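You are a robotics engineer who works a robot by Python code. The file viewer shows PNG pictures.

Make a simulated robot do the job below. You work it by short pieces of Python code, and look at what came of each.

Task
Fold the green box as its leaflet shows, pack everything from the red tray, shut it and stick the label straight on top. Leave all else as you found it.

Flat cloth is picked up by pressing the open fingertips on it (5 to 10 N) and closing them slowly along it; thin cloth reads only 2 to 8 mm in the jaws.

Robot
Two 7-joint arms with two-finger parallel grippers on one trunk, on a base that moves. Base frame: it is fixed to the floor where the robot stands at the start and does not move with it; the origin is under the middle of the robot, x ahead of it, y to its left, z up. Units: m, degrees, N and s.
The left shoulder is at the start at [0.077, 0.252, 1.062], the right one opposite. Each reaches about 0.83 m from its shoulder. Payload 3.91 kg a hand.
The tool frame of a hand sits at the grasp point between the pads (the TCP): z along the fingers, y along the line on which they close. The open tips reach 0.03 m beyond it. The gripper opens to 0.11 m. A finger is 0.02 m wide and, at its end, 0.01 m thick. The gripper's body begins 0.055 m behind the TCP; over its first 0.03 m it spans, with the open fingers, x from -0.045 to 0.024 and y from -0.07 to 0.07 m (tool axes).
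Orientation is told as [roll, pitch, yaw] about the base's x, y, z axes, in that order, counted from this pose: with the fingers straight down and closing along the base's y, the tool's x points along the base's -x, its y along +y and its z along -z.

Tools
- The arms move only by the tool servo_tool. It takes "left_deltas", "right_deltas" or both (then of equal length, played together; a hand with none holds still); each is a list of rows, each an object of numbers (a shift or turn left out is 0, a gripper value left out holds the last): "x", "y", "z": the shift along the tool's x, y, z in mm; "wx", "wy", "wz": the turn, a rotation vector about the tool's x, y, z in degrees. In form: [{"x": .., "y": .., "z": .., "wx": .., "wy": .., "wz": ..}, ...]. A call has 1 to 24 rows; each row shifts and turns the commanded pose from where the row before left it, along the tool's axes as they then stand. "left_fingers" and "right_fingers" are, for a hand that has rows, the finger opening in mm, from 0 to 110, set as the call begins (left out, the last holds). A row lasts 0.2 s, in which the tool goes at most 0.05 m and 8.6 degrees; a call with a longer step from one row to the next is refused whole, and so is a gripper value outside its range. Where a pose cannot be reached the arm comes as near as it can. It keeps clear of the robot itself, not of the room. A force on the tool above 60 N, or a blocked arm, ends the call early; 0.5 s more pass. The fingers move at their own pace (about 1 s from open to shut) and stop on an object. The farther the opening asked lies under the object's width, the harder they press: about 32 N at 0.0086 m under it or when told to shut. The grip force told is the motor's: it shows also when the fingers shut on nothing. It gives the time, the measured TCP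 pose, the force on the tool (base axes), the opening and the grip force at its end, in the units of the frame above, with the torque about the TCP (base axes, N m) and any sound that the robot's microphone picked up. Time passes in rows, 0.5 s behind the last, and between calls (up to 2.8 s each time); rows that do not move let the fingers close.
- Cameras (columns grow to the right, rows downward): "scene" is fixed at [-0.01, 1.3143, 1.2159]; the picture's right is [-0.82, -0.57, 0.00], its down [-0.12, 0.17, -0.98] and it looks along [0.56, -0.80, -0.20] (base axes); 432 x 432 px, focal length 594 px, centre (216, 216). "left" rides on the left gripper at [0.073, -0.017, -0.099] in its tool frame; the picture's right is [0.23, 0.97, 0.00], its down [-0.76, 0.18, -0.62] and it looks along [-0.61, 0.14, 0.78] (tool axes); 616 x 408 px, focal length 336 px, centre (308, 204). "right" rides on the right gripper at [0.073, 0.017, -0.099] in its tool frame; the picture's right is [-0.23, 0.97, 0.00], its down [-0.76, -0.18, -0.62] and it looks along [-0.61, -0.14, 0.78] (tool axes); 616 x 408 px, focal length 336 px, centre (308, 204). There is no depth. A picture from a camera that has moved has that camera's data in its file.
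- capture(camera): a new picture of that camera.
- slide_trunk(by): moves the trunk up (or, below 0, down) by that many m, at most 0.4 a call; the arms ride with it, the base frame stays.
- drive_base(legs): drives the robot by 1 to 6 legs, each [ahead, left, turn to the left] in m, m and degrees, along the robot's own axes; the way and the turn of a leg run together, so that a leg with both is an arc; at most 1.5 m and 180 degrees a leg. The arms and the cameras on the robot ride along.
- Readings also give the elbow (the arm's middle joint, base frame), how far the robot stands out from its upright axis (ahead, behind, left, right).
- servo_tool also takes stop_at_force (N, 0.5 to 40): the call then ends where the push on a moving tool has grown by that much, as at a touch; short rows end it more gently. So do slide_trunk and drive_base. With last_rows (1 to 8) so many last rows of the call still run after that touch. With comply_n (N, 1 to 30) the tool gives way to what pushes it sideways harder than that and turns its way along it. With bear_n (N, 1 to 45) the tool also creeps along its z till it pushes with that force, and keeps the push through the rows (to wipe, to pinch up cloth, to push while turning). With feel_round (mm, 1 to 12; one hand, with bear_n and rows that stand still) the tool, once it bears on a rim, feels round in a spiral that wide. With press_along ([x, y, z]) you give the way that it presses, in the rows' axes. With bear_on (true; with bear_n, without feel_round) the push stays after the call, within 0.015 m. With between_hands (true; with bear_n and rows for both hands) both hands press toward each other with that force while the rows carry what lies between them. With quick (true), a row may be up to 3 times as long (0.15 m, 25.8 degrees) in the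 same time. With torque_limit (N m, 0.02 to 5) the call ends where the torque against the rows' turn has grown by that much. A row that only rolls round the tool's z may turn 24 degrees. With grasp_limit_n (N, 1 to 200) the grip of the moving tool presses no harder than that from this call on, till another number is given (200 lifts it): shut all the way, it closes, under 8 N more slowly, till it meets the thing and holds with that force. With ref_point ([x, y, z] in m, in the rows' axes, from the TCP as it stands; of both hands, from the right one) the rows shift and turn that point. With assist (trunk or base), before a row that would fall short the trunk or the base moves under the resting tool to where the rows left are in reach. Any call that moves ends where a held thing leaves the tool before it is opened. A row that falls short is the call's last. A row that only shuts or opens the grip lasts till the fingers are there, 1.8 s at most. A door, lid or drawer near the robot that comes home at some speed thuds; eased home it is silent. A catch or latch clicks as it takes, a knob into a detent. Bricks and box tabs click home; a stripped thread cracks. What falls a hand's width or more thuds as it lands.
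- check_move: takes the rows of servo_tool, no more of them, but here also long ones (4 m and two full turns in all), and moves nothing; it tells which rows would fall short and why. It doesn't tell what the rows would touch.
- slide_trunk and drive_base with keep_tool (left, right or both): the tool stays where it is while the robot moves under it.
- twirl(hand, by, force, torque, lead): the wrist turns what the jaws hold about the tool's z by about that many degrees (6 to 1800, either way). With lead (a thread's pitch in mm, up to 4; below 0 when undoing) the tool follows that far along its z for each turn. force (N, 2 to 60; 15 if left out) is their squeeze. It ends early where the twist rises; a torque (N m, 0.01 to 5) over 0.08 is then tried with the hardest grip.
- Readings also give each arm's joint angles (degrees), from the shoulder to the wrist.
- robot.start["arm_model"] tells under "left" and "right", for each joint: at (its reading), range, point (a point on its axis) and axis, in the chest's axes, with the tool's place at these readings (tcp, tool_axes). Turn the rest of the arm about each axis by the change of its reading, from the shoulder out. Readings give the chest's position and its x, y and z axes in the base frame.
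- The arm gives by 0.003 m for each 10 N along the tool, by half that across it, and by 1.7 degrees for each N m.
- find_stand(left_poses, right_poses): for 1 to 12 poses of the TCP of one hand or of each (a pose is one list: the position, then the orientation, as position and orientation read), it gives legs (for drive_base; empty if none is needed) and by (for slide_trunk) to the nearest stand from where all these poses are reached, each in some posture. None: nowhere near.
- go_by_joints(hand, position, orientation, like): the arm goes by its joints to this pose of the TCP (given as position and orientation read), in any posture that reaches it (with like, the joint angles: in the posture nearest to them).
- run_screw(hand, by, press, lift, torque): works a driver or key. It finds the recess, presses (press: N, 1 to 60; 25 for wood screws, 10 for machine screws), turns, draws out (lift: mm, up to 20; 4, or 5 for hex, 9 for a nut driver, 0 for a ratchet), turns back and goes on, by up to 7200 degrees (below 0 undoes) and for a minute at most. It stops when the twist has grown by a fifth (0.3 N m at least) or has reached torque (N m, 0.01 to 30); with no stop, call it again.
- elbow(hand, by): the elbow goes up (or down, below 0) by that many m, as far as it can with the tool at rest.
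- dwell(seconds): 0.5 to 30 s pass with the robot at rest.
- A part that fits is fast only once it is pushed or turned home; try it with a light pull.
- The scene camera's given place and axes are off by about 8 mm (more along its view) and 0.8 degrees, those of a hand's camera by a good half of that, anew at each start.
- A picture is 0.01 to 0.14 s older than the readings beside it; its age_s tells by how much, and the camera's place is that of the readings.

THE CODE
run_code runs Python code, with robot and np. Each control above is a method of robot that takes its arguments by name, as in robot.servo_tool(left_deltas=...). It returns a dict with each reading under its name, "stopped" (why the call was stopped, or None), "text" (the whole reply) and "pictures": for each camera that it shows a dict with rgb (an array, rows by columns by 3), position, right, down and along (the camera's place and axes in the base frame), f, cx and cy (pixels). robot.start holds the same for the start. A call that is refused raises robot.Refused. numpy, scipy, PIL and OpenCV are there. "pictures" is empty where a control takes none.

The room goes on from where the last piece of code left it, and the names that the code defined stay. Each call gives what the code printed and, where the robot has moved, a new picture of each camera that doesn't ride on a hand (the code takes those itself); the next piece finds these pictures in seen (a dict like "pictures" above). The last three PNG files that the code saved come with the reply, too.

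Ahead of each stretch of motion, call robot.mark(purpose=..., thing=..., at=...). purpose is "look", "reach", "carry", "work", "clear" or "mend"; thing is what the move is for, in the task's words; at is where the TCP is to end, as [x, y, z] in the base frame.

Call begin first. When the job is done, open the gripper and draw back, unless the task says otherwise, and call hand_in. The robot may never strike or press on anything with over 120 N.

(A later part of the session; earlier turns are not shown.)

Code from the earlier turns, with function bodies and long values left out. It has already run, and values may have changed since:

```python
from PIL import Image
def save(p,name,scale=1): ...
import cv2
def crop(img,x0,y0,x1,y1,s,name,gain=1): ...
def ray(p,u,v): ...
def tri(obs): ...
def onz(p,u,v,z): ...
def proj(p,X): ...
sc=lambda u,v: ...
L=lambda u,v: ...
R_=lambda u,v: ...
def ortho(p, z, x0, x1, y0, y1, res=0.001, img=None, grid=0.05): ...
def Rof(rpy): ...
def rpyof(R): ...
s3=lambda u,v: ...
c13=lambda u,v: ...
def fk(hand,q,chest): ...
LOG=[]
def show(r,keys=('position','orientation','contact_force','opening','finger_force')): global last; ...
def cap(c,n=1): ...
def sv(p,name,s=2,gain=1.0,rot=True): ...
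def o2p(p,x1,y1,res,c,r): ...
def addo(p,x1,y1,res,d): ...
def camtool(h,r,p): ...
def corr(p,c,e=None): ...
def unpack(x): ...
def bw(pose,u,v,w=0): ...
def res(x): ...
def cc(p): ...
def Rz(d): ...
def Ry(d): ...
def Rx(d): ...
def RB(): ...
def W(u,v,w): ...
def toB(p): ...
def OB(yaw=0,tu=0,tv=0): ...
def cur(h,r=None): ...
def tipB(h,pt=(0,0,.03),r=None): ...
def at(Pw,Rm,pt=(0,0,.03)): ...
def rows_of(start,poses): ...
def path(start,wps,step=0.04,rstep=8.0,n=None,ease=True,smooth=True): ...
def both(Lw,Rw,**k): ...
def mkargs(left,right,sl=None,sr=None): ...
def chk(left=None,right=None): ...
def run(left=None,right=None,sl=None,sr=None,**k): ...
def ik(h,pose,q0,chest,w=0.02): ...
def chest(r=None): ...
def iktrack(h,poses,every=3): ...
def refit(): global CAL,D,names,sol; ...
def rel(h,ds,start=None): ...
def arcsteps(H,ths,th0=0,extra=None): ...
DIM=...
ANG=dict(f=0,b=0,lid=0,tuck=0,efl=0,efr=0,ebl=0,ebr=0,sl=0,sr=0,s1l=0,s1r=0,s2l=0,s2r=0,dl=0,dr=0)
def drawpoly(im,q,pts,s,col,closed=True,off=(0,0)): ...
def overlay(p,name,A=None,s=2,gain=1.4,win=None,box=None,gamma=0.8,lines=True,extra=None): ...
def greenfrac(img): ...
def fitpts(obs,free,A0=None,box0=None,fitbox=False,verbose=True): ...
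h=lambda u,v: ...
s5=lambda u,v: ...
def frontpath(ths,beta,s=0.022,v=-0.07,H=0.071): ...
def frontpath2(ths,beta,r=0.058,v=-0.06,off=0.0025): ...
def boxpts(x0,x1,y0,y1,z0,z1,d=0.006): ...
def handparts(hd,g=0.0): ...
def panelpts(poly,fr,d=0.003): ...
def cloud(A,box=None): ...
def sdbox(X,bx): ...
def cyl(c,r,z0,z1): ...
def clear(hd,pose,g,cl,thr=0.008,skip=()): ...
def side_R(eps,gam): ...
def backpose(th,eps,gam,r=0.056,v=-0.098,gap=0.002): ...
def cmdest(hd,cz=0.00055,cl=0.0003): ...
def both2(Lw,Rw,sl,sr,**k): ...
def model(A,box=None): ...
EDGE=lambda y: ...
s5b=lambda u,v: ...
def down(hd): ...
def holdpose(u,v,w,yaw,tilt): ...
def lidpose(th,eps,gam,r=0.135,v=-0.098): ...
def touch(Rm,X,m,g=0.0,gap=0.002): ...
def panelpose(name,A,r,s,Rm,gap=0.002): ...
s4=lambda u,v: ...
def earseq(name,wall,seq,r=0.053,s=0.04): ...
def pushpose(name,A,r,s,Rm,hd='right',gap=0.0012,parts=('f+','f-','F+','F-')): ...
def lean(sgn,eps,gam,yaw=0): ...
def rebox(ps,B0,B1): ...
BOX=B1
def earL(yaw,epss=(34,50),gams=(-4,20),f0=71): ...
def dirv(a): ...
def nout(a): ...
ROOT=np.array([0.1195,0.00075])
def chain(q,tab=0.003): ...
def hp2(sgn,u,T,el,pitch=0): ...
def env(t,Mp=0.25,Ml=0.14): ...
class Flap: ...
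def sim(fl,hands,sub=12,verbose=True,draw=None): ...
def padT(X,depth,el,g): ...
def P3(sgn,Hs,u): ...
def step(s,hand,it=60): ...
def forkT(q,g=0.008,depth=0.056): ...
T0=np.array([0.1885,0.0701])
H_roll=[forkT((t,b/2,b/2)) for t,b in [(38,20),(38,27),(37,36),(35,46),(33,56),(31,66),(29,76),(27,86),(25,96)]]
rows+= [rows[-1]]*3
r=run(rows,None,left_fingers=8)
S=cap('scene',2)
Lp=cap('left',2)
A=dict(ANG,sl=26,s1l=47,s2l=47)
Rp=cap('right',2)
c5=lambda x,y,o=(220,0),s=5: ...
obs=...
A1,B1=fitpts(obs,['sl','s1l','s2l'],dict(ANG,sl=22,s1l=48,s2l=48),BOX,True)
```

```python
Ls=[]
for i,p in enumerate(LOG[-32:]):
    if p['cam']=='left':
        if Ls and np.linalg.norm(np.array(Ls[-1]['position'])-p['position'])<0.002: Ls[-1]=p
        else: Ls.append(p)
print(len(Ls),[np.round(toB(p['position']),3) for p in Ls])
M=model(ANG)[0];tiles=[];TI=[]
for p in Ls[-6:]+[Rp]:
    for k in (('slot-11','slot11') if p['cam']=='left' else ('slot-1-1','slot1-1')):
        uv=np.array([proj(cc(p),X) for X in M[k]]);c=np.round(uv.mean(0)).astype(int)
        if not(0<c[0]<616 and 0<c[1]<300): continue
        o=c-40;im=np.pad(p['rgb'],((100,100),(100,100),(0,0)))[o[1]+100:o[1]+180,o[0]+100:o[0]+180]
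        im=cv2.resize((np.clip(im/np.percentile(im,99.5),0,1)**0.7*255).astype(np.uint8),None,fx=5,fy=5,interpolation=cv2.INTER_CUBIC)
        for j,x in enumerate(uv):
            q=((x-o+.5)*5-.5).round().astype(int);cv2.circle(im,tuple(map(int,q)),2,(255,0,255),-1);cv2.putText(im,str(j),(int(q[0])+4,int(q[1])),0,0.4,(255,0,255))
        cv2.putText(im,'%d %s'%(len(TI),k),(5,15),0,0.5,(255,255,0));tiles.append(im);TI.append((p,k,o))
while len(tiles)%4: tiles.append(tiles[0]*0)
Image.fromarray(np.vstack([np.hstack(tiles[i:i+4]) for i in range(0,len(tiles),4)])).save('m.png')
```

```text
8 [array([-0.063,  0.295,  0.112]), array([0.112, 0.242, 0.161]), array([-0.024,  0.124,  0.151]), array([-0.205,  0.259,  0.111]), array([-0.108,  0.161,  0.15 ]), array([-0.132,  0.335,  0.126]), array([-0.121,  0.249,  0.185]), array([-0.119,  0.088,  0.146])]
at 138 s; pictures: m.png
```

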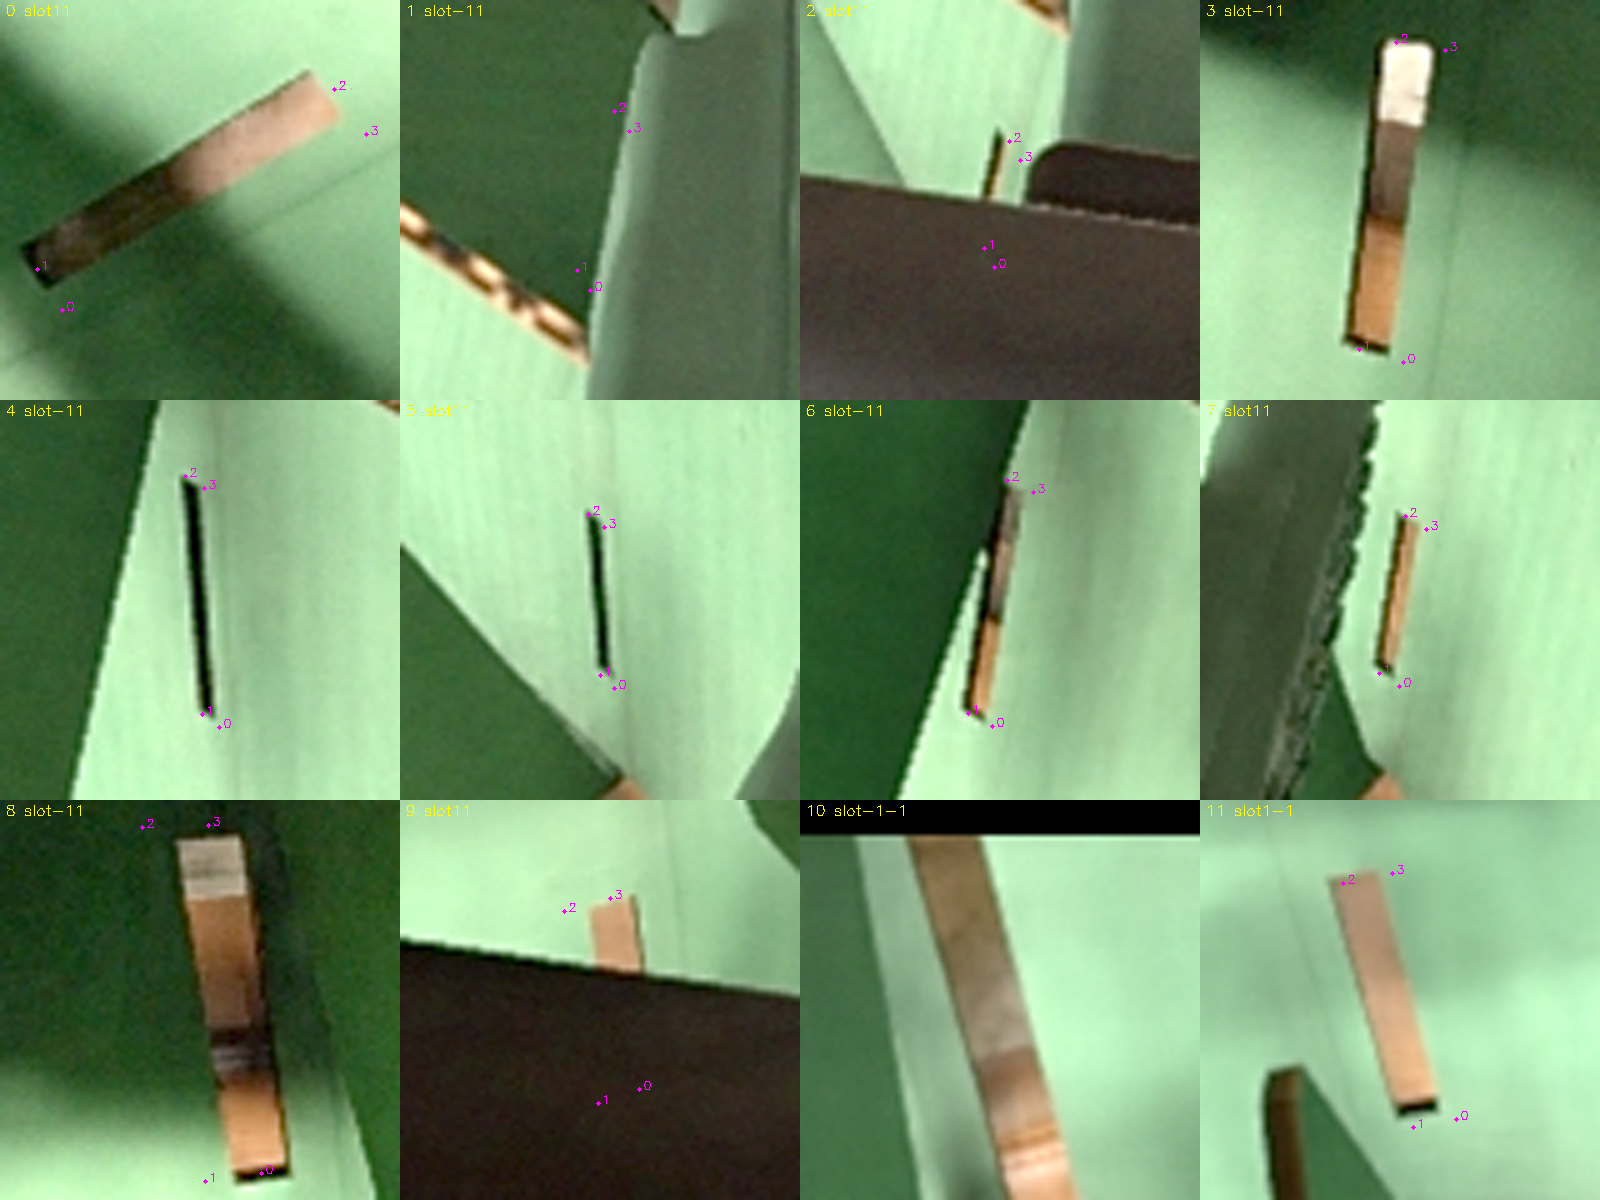

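```python
def forkT2(q,slack,depth=0.056,g=0.008):
    P=chain(q);ab=sum(q);el=ab+slack
    M_=P[3]-depth/2*dirv(ab)
    return (M_-depth/2*dirv(el),el,g)
Tc=tipB('left')[1:];print(Tc,forkT2((21,88,12),7))
H_raise=[forkT2(q,s) for q,s in [((29,80,11),7),((39,69,9),7),((50,58,6),6),((61,49,4),3),((72,43,2),-1),((81,40,0),-4),((86,38,0),-5)]]
H_back=[forkT2(q,s,d) for q,s,d in [((78,39,0),-4,0.055),((68,41,1),-2,0.052),((58,43,1),0,0.045),((50,45,1),0,0.032),((46,45,1),-4,0.012)]]
def piT(Pi,el,g): return (np.array(Pi)+g/2*nout(el),el,g)
def clampT(q,d,el,g):
    P=chain(q);ab=sum(q);X=P[2]+d*dirv(ab)+0.00075*nout(ab)
    if ab-el<90: X=X+0.0105*nout(el)*min(1,(90-(ab-el))/15)
    return piT(X,el,g)
G=0.04
H_hop=[(np.array([0.176,0.137]),80,0.02),(np.array([0.198,0.138]),72,G),(np.array([0.212,0.122]),65,G),(np.array([0.212,0.102]),60,G)]
H_cl=[clampT(q,d,el,G) for q,d,el in [((46,48,1),0.046,58),((55,62,4),0.045,58),((65,72,6),0.043,60),((75,80,8),0.040,65),((83,86,9),0.037,71),((87,96,10),0.036,78),((88,110,10),0.037,85),((87,122,10),0.039,90)]]
fl=Flap((21,88,12),(39,88,12))
sim(fl,[forkT2((21,88,12),7)]+H_raise+H_back,draw='sim.png')
sim(fl,H_hop+H_cl,draw='sim2.png')
```

```text
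[0.1813 0.0549] (array([0.1809, 0.0504]), 128, 0.008)
0 T [181.  50.] el 128 g 8 q [21. 91.  8.] depth 56 {'op3': [-1.4, -1.8], 'i12': [0.3, 0.1]}
1 T [177.  60.] el 127 g 8 q [29. 84.  6.] depth 56 {'op3': [-1.5, -0.5], 'i12': [0.6, 0.6]}
2 T [171.  71.] el 124 g 8 q [35. 77.  5.] depth 50 {'op3': [-1.5, 0.6]}
3 T [161.  81.] el 120 g 8 q [36. 76.  4.] depth 38 {'op3': [-1.6, 0.8]}
4 T [148.  89.] el 117 g 8 q [43. 75.  4.] depth 34 {'o02': [-2.3, 0.6]}
5 T [132.  93.] el 116 g 8 q [52. 74.  4.] depth 33 {'o02': [-3.1, -1.2], 'ip3': [0.5, 0.8]}
6 T [117.  94.] el 117 g 8 q [61. 73.  3.] depth 32 {'o02': [-5.9, -5.2], 'ip3': [2.4, 2.8]}
7 T [109.  94.] el 119 g 8 q [65. 73.  3.] depth 32 {'o02': [-6.7, -6.5], 'ip3': [3.3, 3.2]}
8 T [122.  95.] el 113 g 8 q [58. 72.  3.] depth 32 {'o02': [-6.1, -4.3], 'ip3': [3.4, 1.5]}
9 T [137.  96.] el 108 g 8 q [51. 70.  3.] depth 32 {'o02': [-3.0, -1.6], 'ip3': [1.3, 0.2]}
10 T [152.  98.] el 102 g 8 q [46. 61.  2.] depth 33 {'o02': [-0.8, -0.1]}
11 T [163. 106.] el 96 g 8 q [43. 54.  1.] depth 25 {'o02': [-0.3, 0.4]}
12 T [169. 122.] el 88 g 8 q [40. 53.  1.] depth 6 {'o02': [-0.2, 0.3]}
0 T [176. 137.] el 80 g 20 q [32. 49.  0.] depth -14 {}
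1 T [198. 138.] el 72 g 40 q [32. 48.  0.] depth -19 {}
2 T [212. 122.] el 65 g 40 q [31. 48.  0.] depth -9 {}
3 T [212. 102.] el 60 g 40 q [31. 47.  0.] depth 7 {}
4 T [194.  90.] el 58 g 40 q [31. 47.  0.] depth 27 {}
5 T [163.  90.] el 58 g 40 q [31. 61.  3.] depth 32 {'o02': [-1.7, -1.8]}
6 T [135.  86.] el 60 g 40 q [39. 87.  6.] depth 14 {'o02': [-2.3, -3.3]}
7 T [114.  79.] el 65 g 40 q [ 49. 105.   7.] depth -4 {'o02': [-0.7, -1.1], 'o12': [-2.3, -3.3]}
8 T [105.  72.] el 71 g 40 q [ 50. 116.   7.] depth -9 {'o12': [-2.6, -4.4]}
9 T [102.  64.] el 78 g 40 q [ 45. 123.   7.] depth -4 {'o02': [-0.1, -0.2], 'o12': [-1.8, -3.5]}
10 T [104.  55.] el 85 g 40 q [ 40. 129.   7.] depth -1 {'o02': [-0.6, -1.4], 'o12': [-0.8, -1.8]}
11 T [108.  49.] el 90 g 40 q [ 34. 132.   7.] depth 3 {'o02': [-0.6, -2.8]}
at 138 s; pictures: sim.png, sim2.png
```

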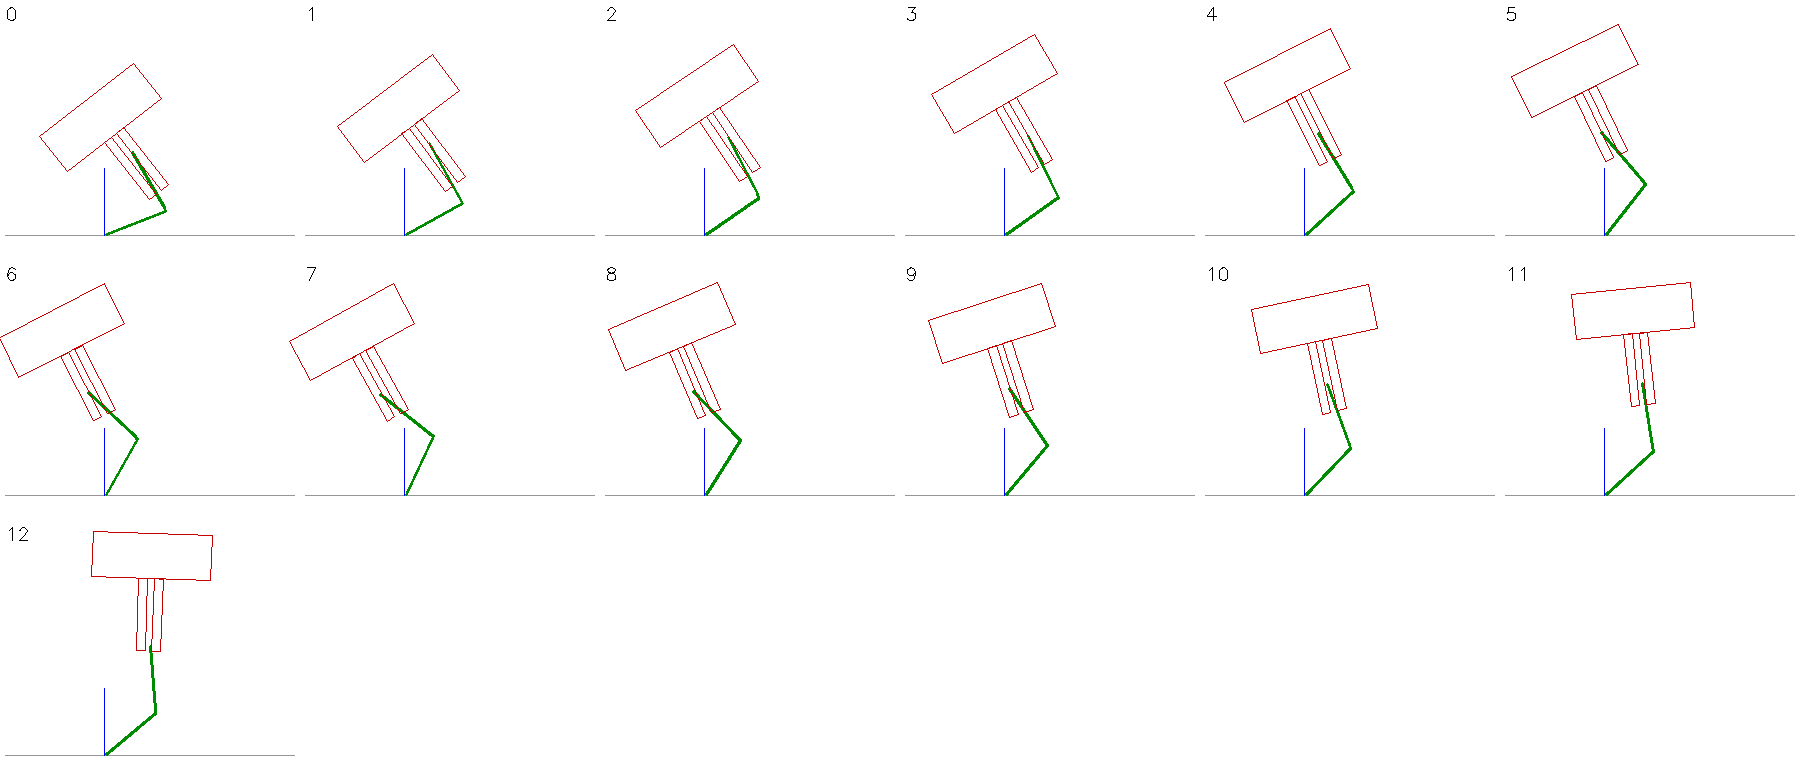

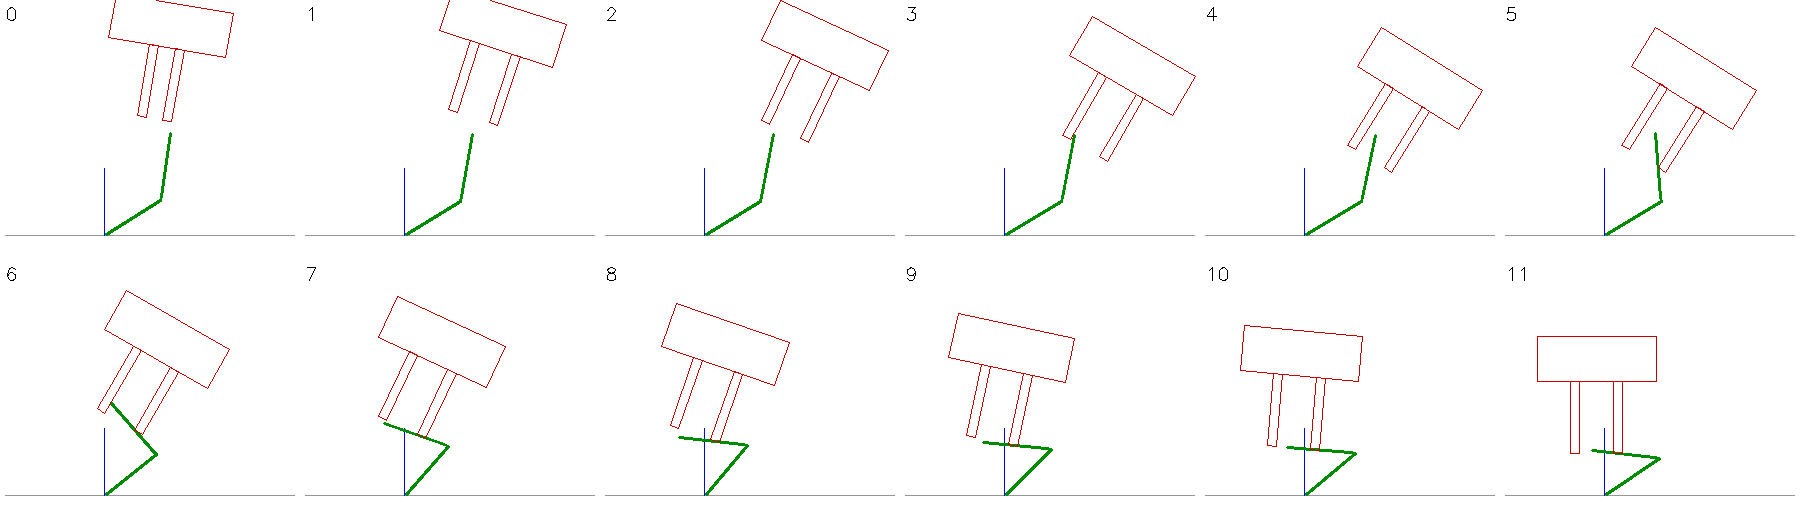

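```python
Mx=model(A1,B1)[0]['s2l'];p,Rm=cur('left')
print('tip in tool',(Mx[8]-p)@Rm,'K',(Mx[11]-p)@Rm,'root',toB(model(A1,B1)[0]['sl'][3]))
DP=0.053
def gripT(q,depth=DP,g=-0.003):
    P=chain(q);ab=sum(q);return (P[3]-depth*dirv(ab),ab,g)
print(gripT((21.5,95,11.5)))
H_raise=[gripT(q) for q in [(24,92,11),(33,80,9),(44,67,7),(55,56,5),(66,47,3),(76,41,1),(84,37,0),(88,36,0)]]
H_back=[gripT(q) for q in [(82,37,0),(73,39,0),(63,42,1),(54,45,1)]]
G=0.05
def poT(th,back,el,g=G):
    "outer pad corner on the outer wall, 'back' below its top"
    X=ROOT+(DIM['Ho']-back)*dirv(th)+0.00075*nout(th)
    if el>th: X=X+nout(th)*back*np.tan(np.radians(el-th))
    return (X-g/2*nout(el),el,g)
Tb=H_back[-1][0]
H_hop=[(Tb+[0.004,0.012],93,0.025),(Tb+[0.018,0.04],85,G),(np.array([0.205,0.145]),77,G),(np.array([0.231,0.138]),69,G),(np.array([0.236,0.12]),61,G),(np.array([0.229,0.101]),53,G),(np.array([0.217,0.085]),46,G),(np.array([0.203,0.075]),40,G)]
H_cl=[(np.array([0.178,0.066]),38,G)]+[poT(*x) for x in [(44,0.012,38),(56,0.014,38),(68,0.016,39),(79,0.018,41),(87,0.019,45),(88,0.019,53),(88,0.019,61),(88,0.019,69),(88,0.019,77),(88,0.02,84),(88,0.023,89)]]
fl=Flap((21,90,11),(39,90,12))
sim(fl,[gripT((21,91,11),g=0.002),gripT((21.5,95,11.5))]+H_raise+H_back,draw='sim.png')
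sim(fl,H_hop+H_cl,draw='sim2.png')
```

```text
tip in tool [ 0.0076  0.0016 -0.0217] K [ 0.0277 -0.0066  0.0524] root [-0.0762  0.1216  0.0015]
(array([0.1735, 0.0498]), 128.0, -0.003)
0 T [176.  51.] el 123 g 2 q [21. 93.  8.] depth 53 {'op3': [-1.2, -1.7]}
1 T [173.  50.] el 128 g -3 q [22. 98.  8.] depth 54 {'op3': [-5.1, -4.2], 'o02': [-4.4, -3.6], 'ip3': [3.7, 2.8], 'i12': [4.5, 3.4]}
2 T [173.  53.] el 127 g -3 q [24. 96.  6.] depth 54 {'op3': [-5.2, -3.9], 'o02': [-4.4, -3.2], 'ip3': [3.8, 2.9], 'i12': [4.7, 3.5]}
3 T [169.  65.] el 122 g -3 q [33. 83.  5.] depth 54 {'op3': [-5.5, -3.0], 'o02': [-4.6, -2.5], 'ip3': [4.0, 2.9], 'i12': [5.0, 3.5]}
4 T [161.  77.] el 118 g -3 q [44. 70.  3.] depth 53 {'op3': [-5.7, -2.2], 'o02': [-4.7, -1.8], 'ip3': [4.3, 2.9], 'i12': [5.2, 3.5]}
5 T [151.  86.] el 116 g -3 q [55. 59.  2.] depth 53 {'op3': [-5.8, -1.8], 'o02': [-4.7, -1.4], 'ip3': [4.4, 3.1], 'i12': [5.3, 3.7]}
6 T [138.  93.] el 116 g -3 q [66. 49.  0.] depth 53 {'op3': [-5.7, -1.4], 'o02': [-4.9, -1.2], 'ip3': [4.4, 3.5], 'i12': [5.1, 4.0]}
7 T [125.  97.] el 118 g -3 q [76. 43. -1.] depth 53 {'op3': [-5.6, -1.4], 'o02': [-5.2, -1.3], 'ip3': [4.4, 4.0], 'i12': [4.6, 4.2]}
8 T [114.  98.] el 121 g -3 q [84. 39. -1.] depth 53 {'op3': [-5.3, -1.6], 'o02': [-5.6, -1.7], 'ip3': [4.3, 4.4], 'i12': [4.0, 4.1]}
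9 T [107.  98.] el 124 g -3 q [87. 39. -2.] depth 53 {'op3': [-4.9, -2.0], 'o02': [-5.8, -2.4], 'ip3': [4.3, 4.5], 'i12': [3.6, 3.8]}
10 T [117.  98.] el 119 g -3 q [81. 39. -1.] depth 52 {'op3': [-4.9, -2.0], 'o02': [-5.9, -2.5], 'ip3': [4.9, 3.5], 'i12': [4.0, 2.9]}
11 T [131.  97.] el 112 g -3 q [72. 41. -1.] depth 53 {'op3': [-5.0, -1.6], 'o02': [-6.0, -1.9], 'ip3': [5.4, 2.7], 'i12': [4.4, 2.3]}
12 T [146.  93.] el 106 g -3 q [63. 44. -1.] depth 53 {'op3': [-5.3, -1.4], 'o02': [-5.9, -1.5], 'ip3': [5.5, 1.7], 'i12': [4.9, 1.6]}
13 T [159.  88.] el 100 g -3 q [54. 47. -0.] depth 53 {'op3': [-5.5, -1.0], 'o02': [-5.8, -1.1], 'ip3': [5.6, 1.0], 'i12': [5.2, 0.9]}
0 T [163. 100.] el 93 g 25 q [46. 46. -0.] depth 35 {}
1 T [177. 128.] el 85 g 50 q [46. 46. -0.] depth 6 {}
2 T [205. 145.] el 77 g 50 q [45. 46. -0.] depth -19 {}
3 T [231. 138.] el 69 g 50 q [45. 47. -0.] depth -26 {}
4 T [236. 120.] el 61 g 50 q [44. 47. -0.] depth -20 {}
5 T [229. 101.] el 53 g 50 q [44. 47. -0.] depth -9 {}
6 T [217.  85.] el 46 g 50 q [44. 47. -0.] depth 3 {}
7 T [203.  75.] el 40 g 50 q [44. 47. -0.] depth 13 {}
8 T [178.  66.] el 38 g 50 q [51. 55.  1.] depth 15 {'i02': [-0.8, -0.7]}
9 T [150.  64.] el 38 g 50 q [64. 71.  3.] depth -9 {'i12': [-1.9, -3.2]}
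10 T [139.  70.] el 38 g 50 q [70. 67.  2.] depth -10 {'i12': [-1.5, -0.7]}
11 T [126.  74.] el 39 g 50 q [76. 66.  2.] depth -12 {'i12': [-1.6, -0.1]}
12 T [115.  75.] el 41 g 50 q [82. 65.  2.] depth -14 {'i12': [-1.8, -0.1]}
13 T [105.  74.] el 45 g 50 q [88. 66.  2.] depth -15 {'i12': [-1.9, -0.6]}
14 T [102.  72.] el 53 g 50 q [90. 71.  3.] depth -14 {'i12': [-1.5, -1.7]}
15 T [100.  69.] el 61 g 50 q [91. 77.  4.] depth -15 {'i12': [-1.6, -2.3]}
16 T [99. 65.] el 69 g 50 q [93. 84.  5.] depth -15 {'i12': [-1.6, -3.0]}
17 T [98. 62.] el 77 g 50 q [94. 91.  5.] depth -15 {'i12': [-1.6, -3.7]}
18 T [97. 58.] el 84 g 50 q [96. 98.  6.] depth -16 {'i12': [-1.6, -4.5]}
19 T [97. 53.] el 89 g 50 q [ 97. 106.   7.] depth -18 {'i12': [-1.8, -5.1]}
at 138 s; pictures: sim.png, sim2.png
```

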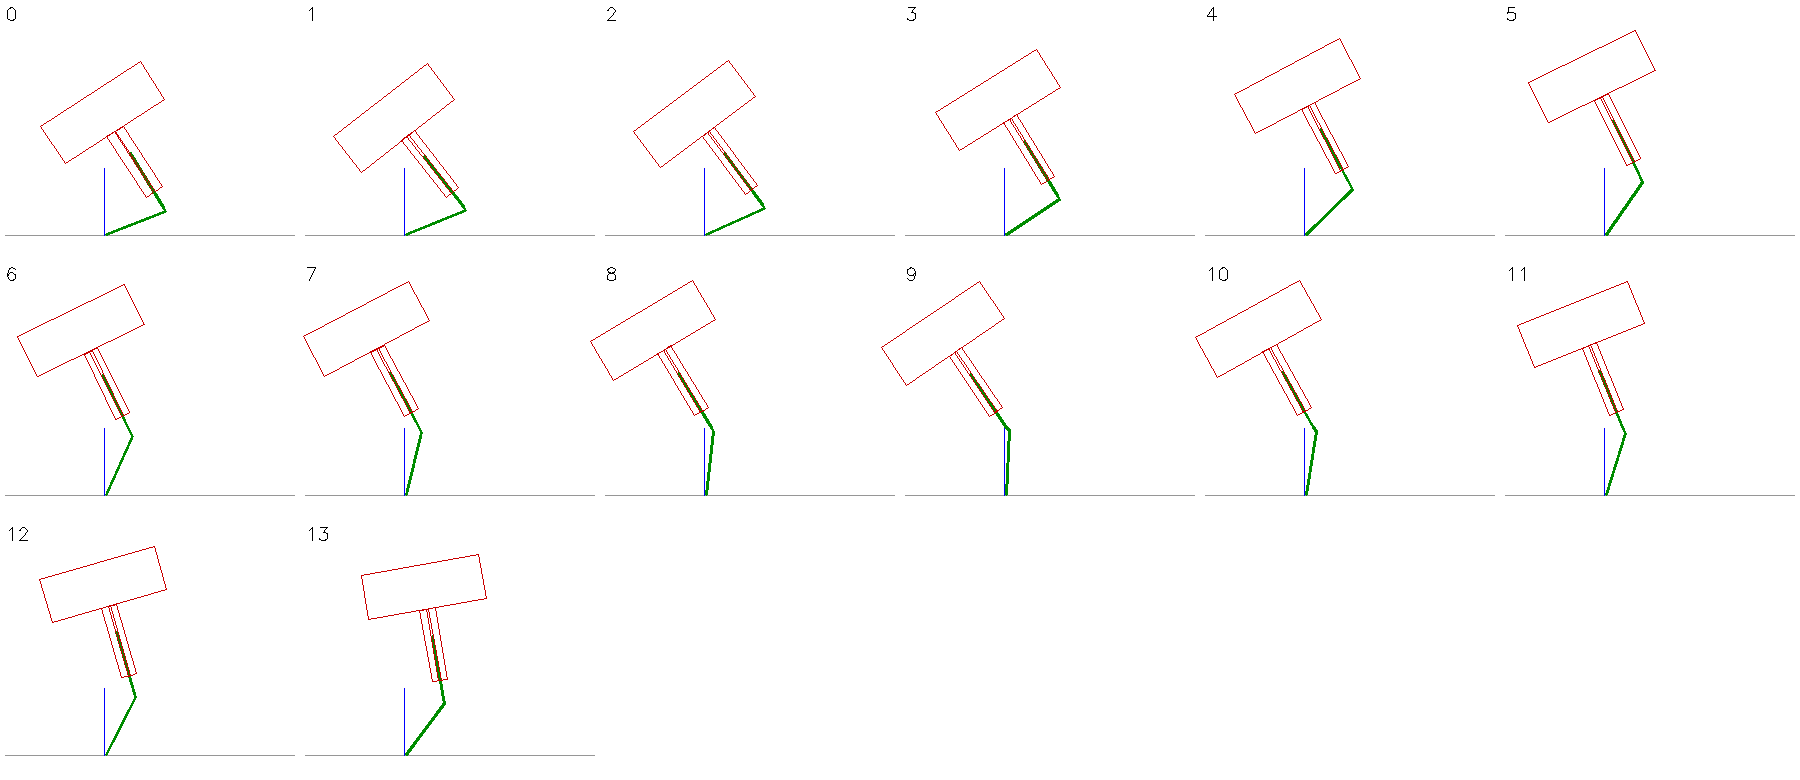

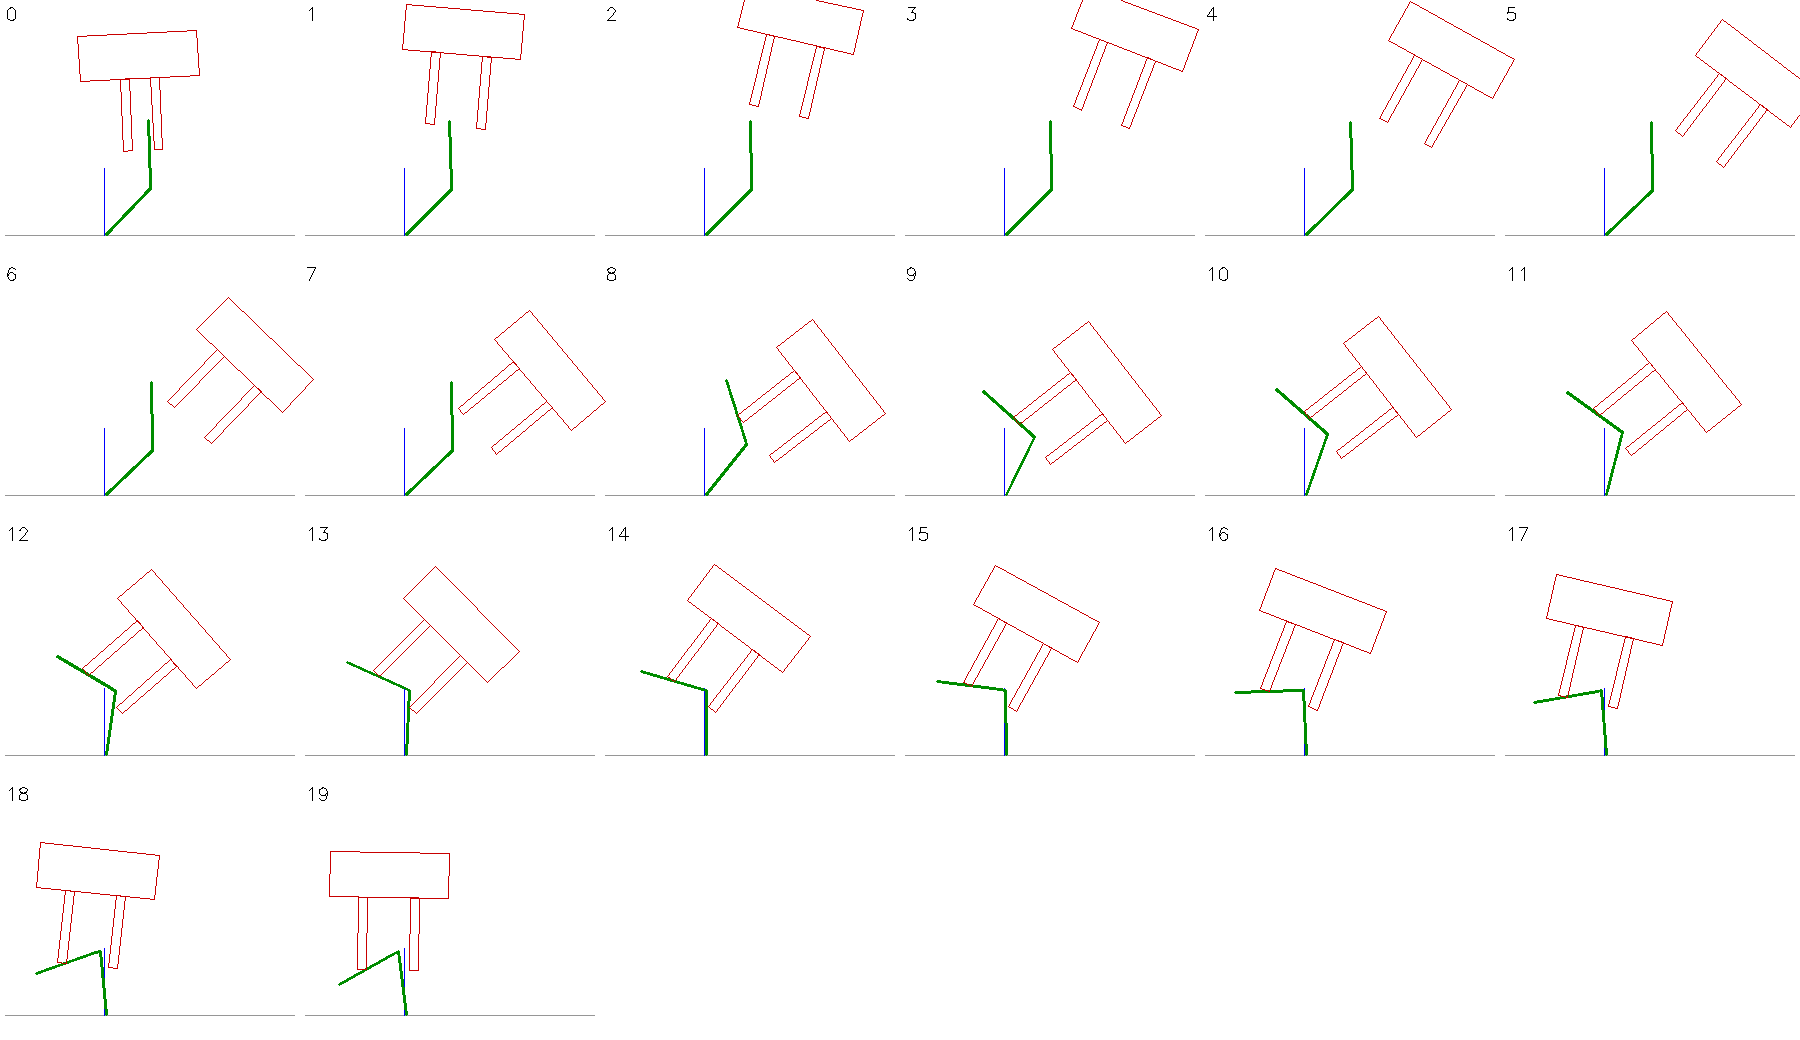

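```python
DP=0.052
def off(Hs,d): return [(T+np.array(d),el,g) for T,el,g in Hs]
OFF=[0.0021,0.0005]
H_raise=off([gripT(q,DP) for q in [(22,89,11),(25,86,10),(34,76,8),(45,65,6),(56,55,4),(67,46,2),(77,40,1),(85,36,0),(89,34,0)]],OFF)
rows=P3(1,H_raise,-0.046)
print(robot.check_move(**mkargs(rows,None))['text'][:600]);iktrack('left',rows,2)
s0=cur('left');print(np.round(H_raise[0][0],4))
```

```text
every row is in reach
0 [ 129.   14. -120.  116.  -81.   91.  -80.] 0.0 0.0 [0.46 0.36 1.24]
2 [ 131.   16. -118.  118.  -80.   90.  -81.] 0.0 0.0 [0.46 0.37 1.25]
4 [ 133.   16. -114.  117.  -77.   90.  -81.] 0.0 0.0 [0.46 0.37 1.26]
6 [ 133.   10. -113.  112.  -74.   93.  -81.] 0.0 0.0 [0.46 0.33 1.26]
8 [ 132.    4. -114.  106.  -72.   97.  -81.] 0.0 0.0 [0.46 0.3  1.26]
[0.1771 0.0533]
at 138 s; pictures: scene
```

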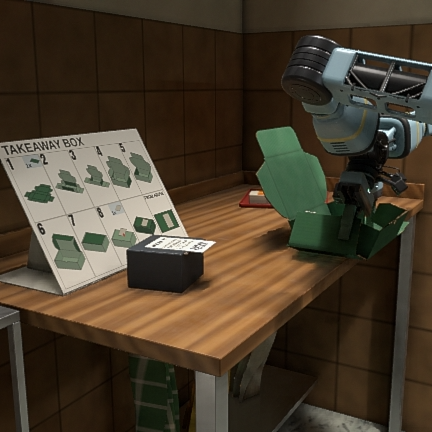

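```python
H_raise=off([gripT(q,DP) for q in [(22,89,11),(25,86,10),(34,76,8),(45,65,6),(56,55,4),(67,45,2),(77,37,0),(84,31,-1),(88,28,-2)]],OFF)
rows=P3(1,H_raise,-0.046)
robot.mark(purpose='work',thing='raise the left side wall of the green box',at=[float(x) for x in rows[-1][0]])
r=run(rows[:1],None)
if not r['stopped']:
    r=run([rows[0]]+rows[1:]+[rows[-1]]*2,None,sl=rows[0],left_fingers=0,grasp_limit_n=12);cmdL=rows[-1]
print('right',tipB('right'),r['right_contact_force'],r['left_ft_torque'])
S=cap('scene',2);Lp=cap('left',2);Rp=cap('right',1)
A=dict(ANG,sl=88,s1l=28,s2l=-2)
overlay(S,'s.png',A,s=6,win=(250,110,432,280),gain=2);overlay(Lp,'l.png',A,gain=2);overlay(Rp,'r.png',A)
```

```text
t 138.9 stopped stopped in row 1 (left hand): the held thing left the tool; the commanded pose is now the measured one
  left [0.4519, 0.191, 0.9274] [32.2, 0.1, 4.3] [0.7, 1.3, 0.3] 0.0083 0.6 q [129.2, 13.9, -120.3, 115.5, -80.6, 91.6, -80.4] elb [0.4631, 0.3557, 1.2387]
  right [0.5195, -0.0807, 0.883] [0.0, -0.4, 3.9] [-1.3, -4.0, 30.1] 0.0698 0.0 q [107.1, 35.6, -99.0, 112.0, -100.1, 80.0, -106.5] elb [0.4252, -0.3699, 1.1297]
   ["left joints allow a turn about the tool's z of: [90.0, -260.0]", 'stops so far: 1, the hardest at 104 N', 'stopped in row 1 (left hand): the held thing left the tool; the commanded pose is now the measured one']
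   left err mm [-0.2  1.2 -1. ] deg [0.2 0.1 0.1] tipB [-0.0463  0.1784  0.0523] F_B [0.8 1.2 0.3]
right [ 0.0015 -0.1135  0.0033] [-1.3, -4.0, 30.1] [-0.03, 0.0, 0.0]
at 139 s; pictures: scene, s.png, l.png, r.png
```

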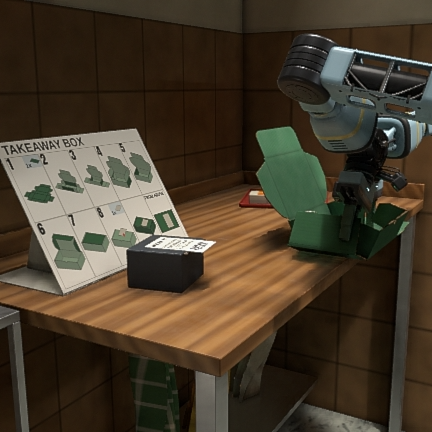

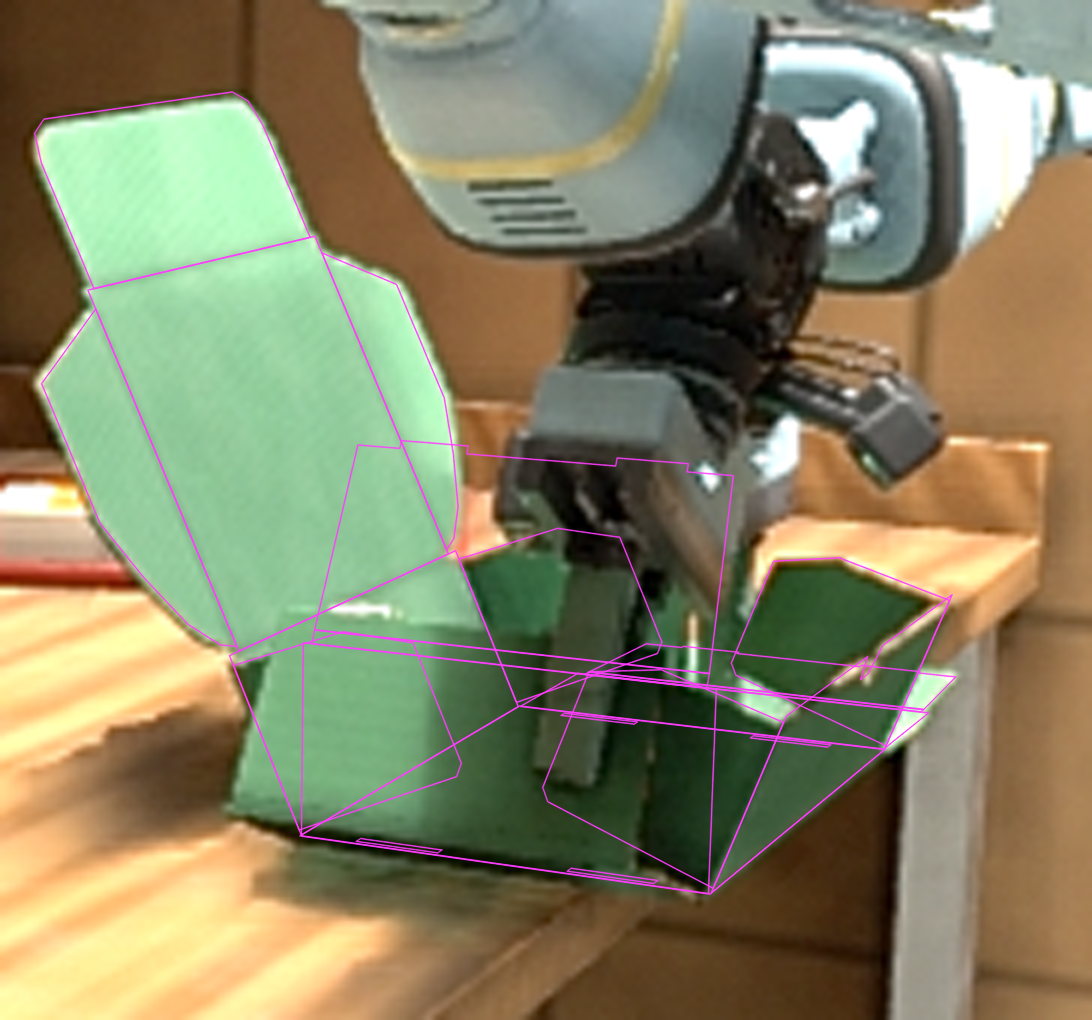

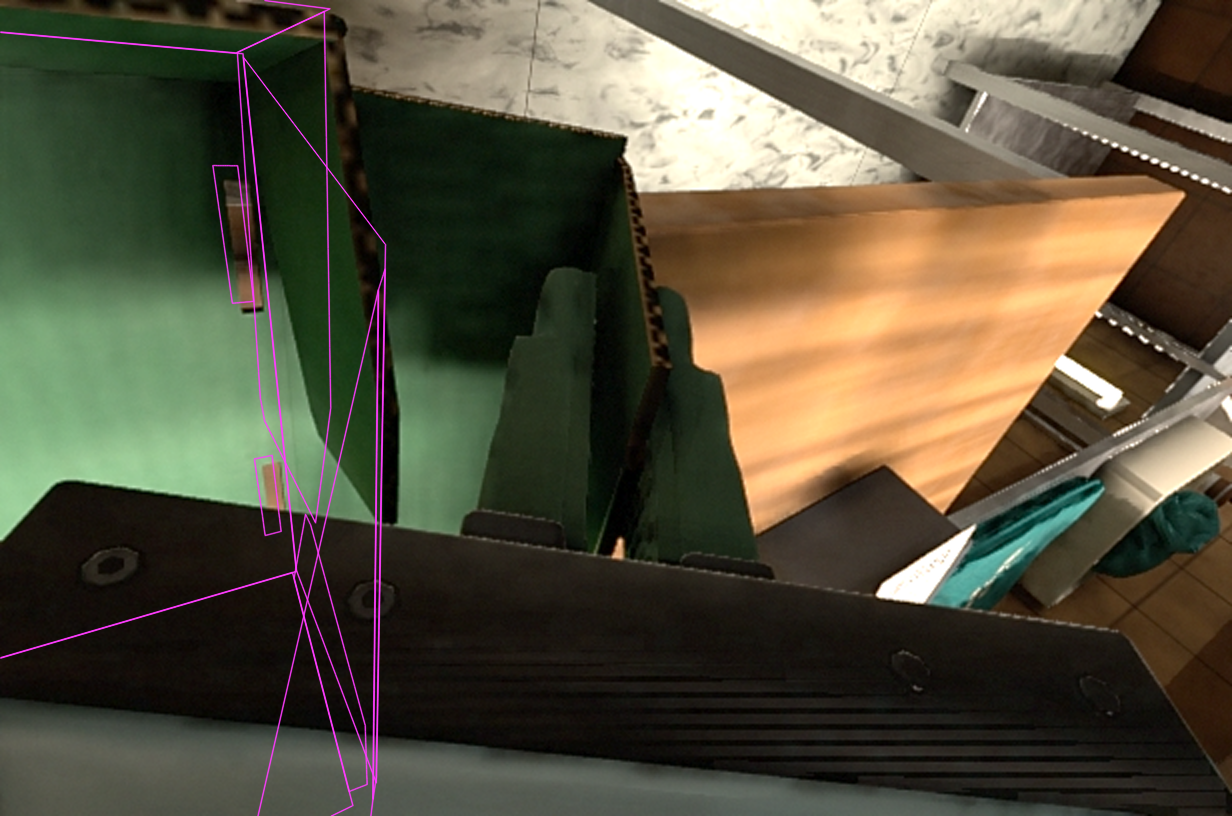

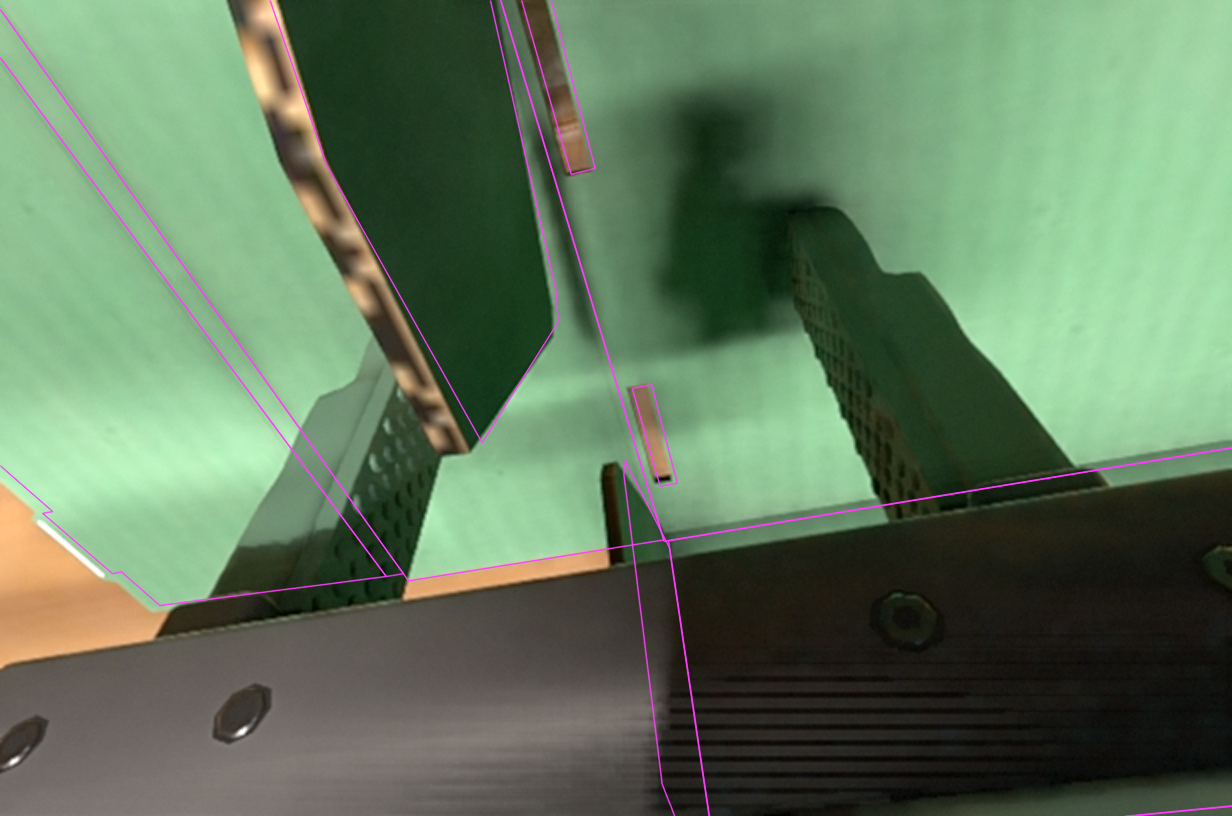

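```python
obs=[(Lp,'slot-11',0,h(262,310)),(Lp,'slot-11',1,h(242,312)),(Lp,'slot-11',2,h(224,180)),(Lp,'slot-11',3,h(248,180)),(Lp,'slot11',2,h(263,464)),(Lp,'slot11',3,h(280,462)),(Lp,'sl',2,h(625,140)),(Lp,'s1l',3,h(618,157)),(Lp,'s2l',10,h(653,366))]
A1,B1=fitpts(obs,['sl','s1l','s2l'],dict(ANG,sl=22,s1l=88,s2l=11),BOX,True)
Mx=model(A1,B1)[0]['s2l'];p,Rm=cur('left')
print('tip in tool',(Mx[8]-p)@Rm,'K',(Mx[11]-p)@Rm,'root',toB(model(A1,B1)[0]['sl'][3]))
print(off([gripT((A1['sl'],A1['s1l'],A1['s2l']),DP)],OFF), tipB('left'))
overlay(Lp,'l.png',A1,gain=2.2,box=B1)
```

```text
{'sl': np.float64(22.1), 's1l': np.float64(94.8), 's2l': np.float64(2.4)} box [0.5131 0.0343 0.0766 0.8497] 4.387686374364707 res [ 0.2  0.7 -0.2  0.8 -0.4 -0.  -0.4 -0.1 -0.3  0.7 -0.1 -0.2  1.   0.2  2.8 -0.7  0.  -0.2]
tip in tool [ 0.005   0.0021 -0.0242] K [ 0.0249 -0.0016  0.0502] root [-0.0745  0.1209  0.0015]
[(array([0.1774, 0.0538]), np.float64(119.41279179861367), -0.003)] [-0.0463  0.1784  0.0523]
at 139 s; pictures: l.png
```

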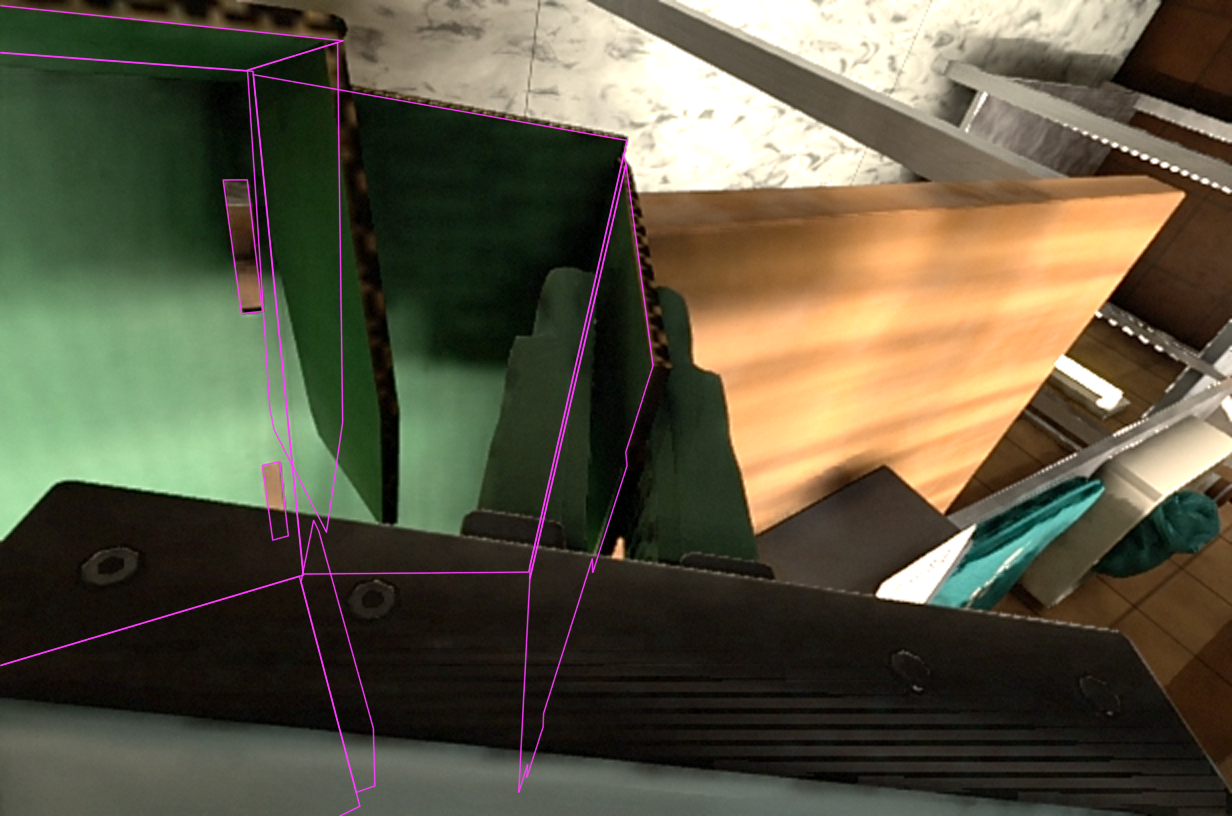

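```python
DP=0.0540;OFF=[0.0014,0.0006]
H_raise=off([gripT(q,DP) for q in [(22.5,94,5),(26,89,5),(35,79,4),(46,67,3),(57,56,2),(67,46,1),(77,37,0),(84,31,-1),(88,28,-2)]],OFF)
print(H_raise[0])
rows=P3(1,H_raise,-0.0463)
robot.mark(purpose='work',thing='raise the left side wall of the green box',at=[float(x) for x in rows[-1][0]])
r=run(rows+[rows[-1]]*2,None,left_fingers=0,grasp_limit_n=12);cmdL=rows[-1]
print('right',tipB('right'),r['right_contact_force'],r['left_ft_torque'])
S=cap('scene',2);Lp=cap('left',2);Rp=cap('right',1)
A=dict(ANG,sl=88,s1l=28,s2l=-2)
overlay(S,'s.png',A,s=6,win=(250,110,432,280),gain=2);overlay(Lp,'l.png',A,gain=2);overlay(Rp,'r.png',A)
```

```text
(array([0.1769, 0.0522]), 121.5, -0.003)
t 141.1 stopped None
  left [0.4563, 0.1315, 0.9774] [24.2, 0.2, 4.2] [-0.9, 2.4, -3.1] 0.0026 14.3 q [131.8, 11.1, -110.9, 111.8, -74.7, 91.9, -81.1] elb [0.4632, 0.3425, 1.2583]
  right [0.5195, -0.0808, 0.8832] [0.3, -0.4, 4.0] [-2.4, -4.6, 30.8] 0.0698 0.2 q [107.1, 35.8, -99.0, 112.1, -100.1, 79.8, -106.7] elb [0.4241, -0.3714, 1.1296]
   ["left joints allow a turn about the tool's z of: [90.0, -250.0]", 'stops so far: 1, the hardest at 104 N']
   left err mm [0.1 2.1 0.7] deg [0.2 0.2 0. ] tipB [-0.0463  0.115   0.1003] F_B [-0.7  2.5 -3.1]
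right [ 0.0015 -0.1135  0.0035] [-2.4, -4.6, 30.8] [0.06, 0.18, 0.03]
at 141 s; pictures: scene, s.png, l.png, r.png
```

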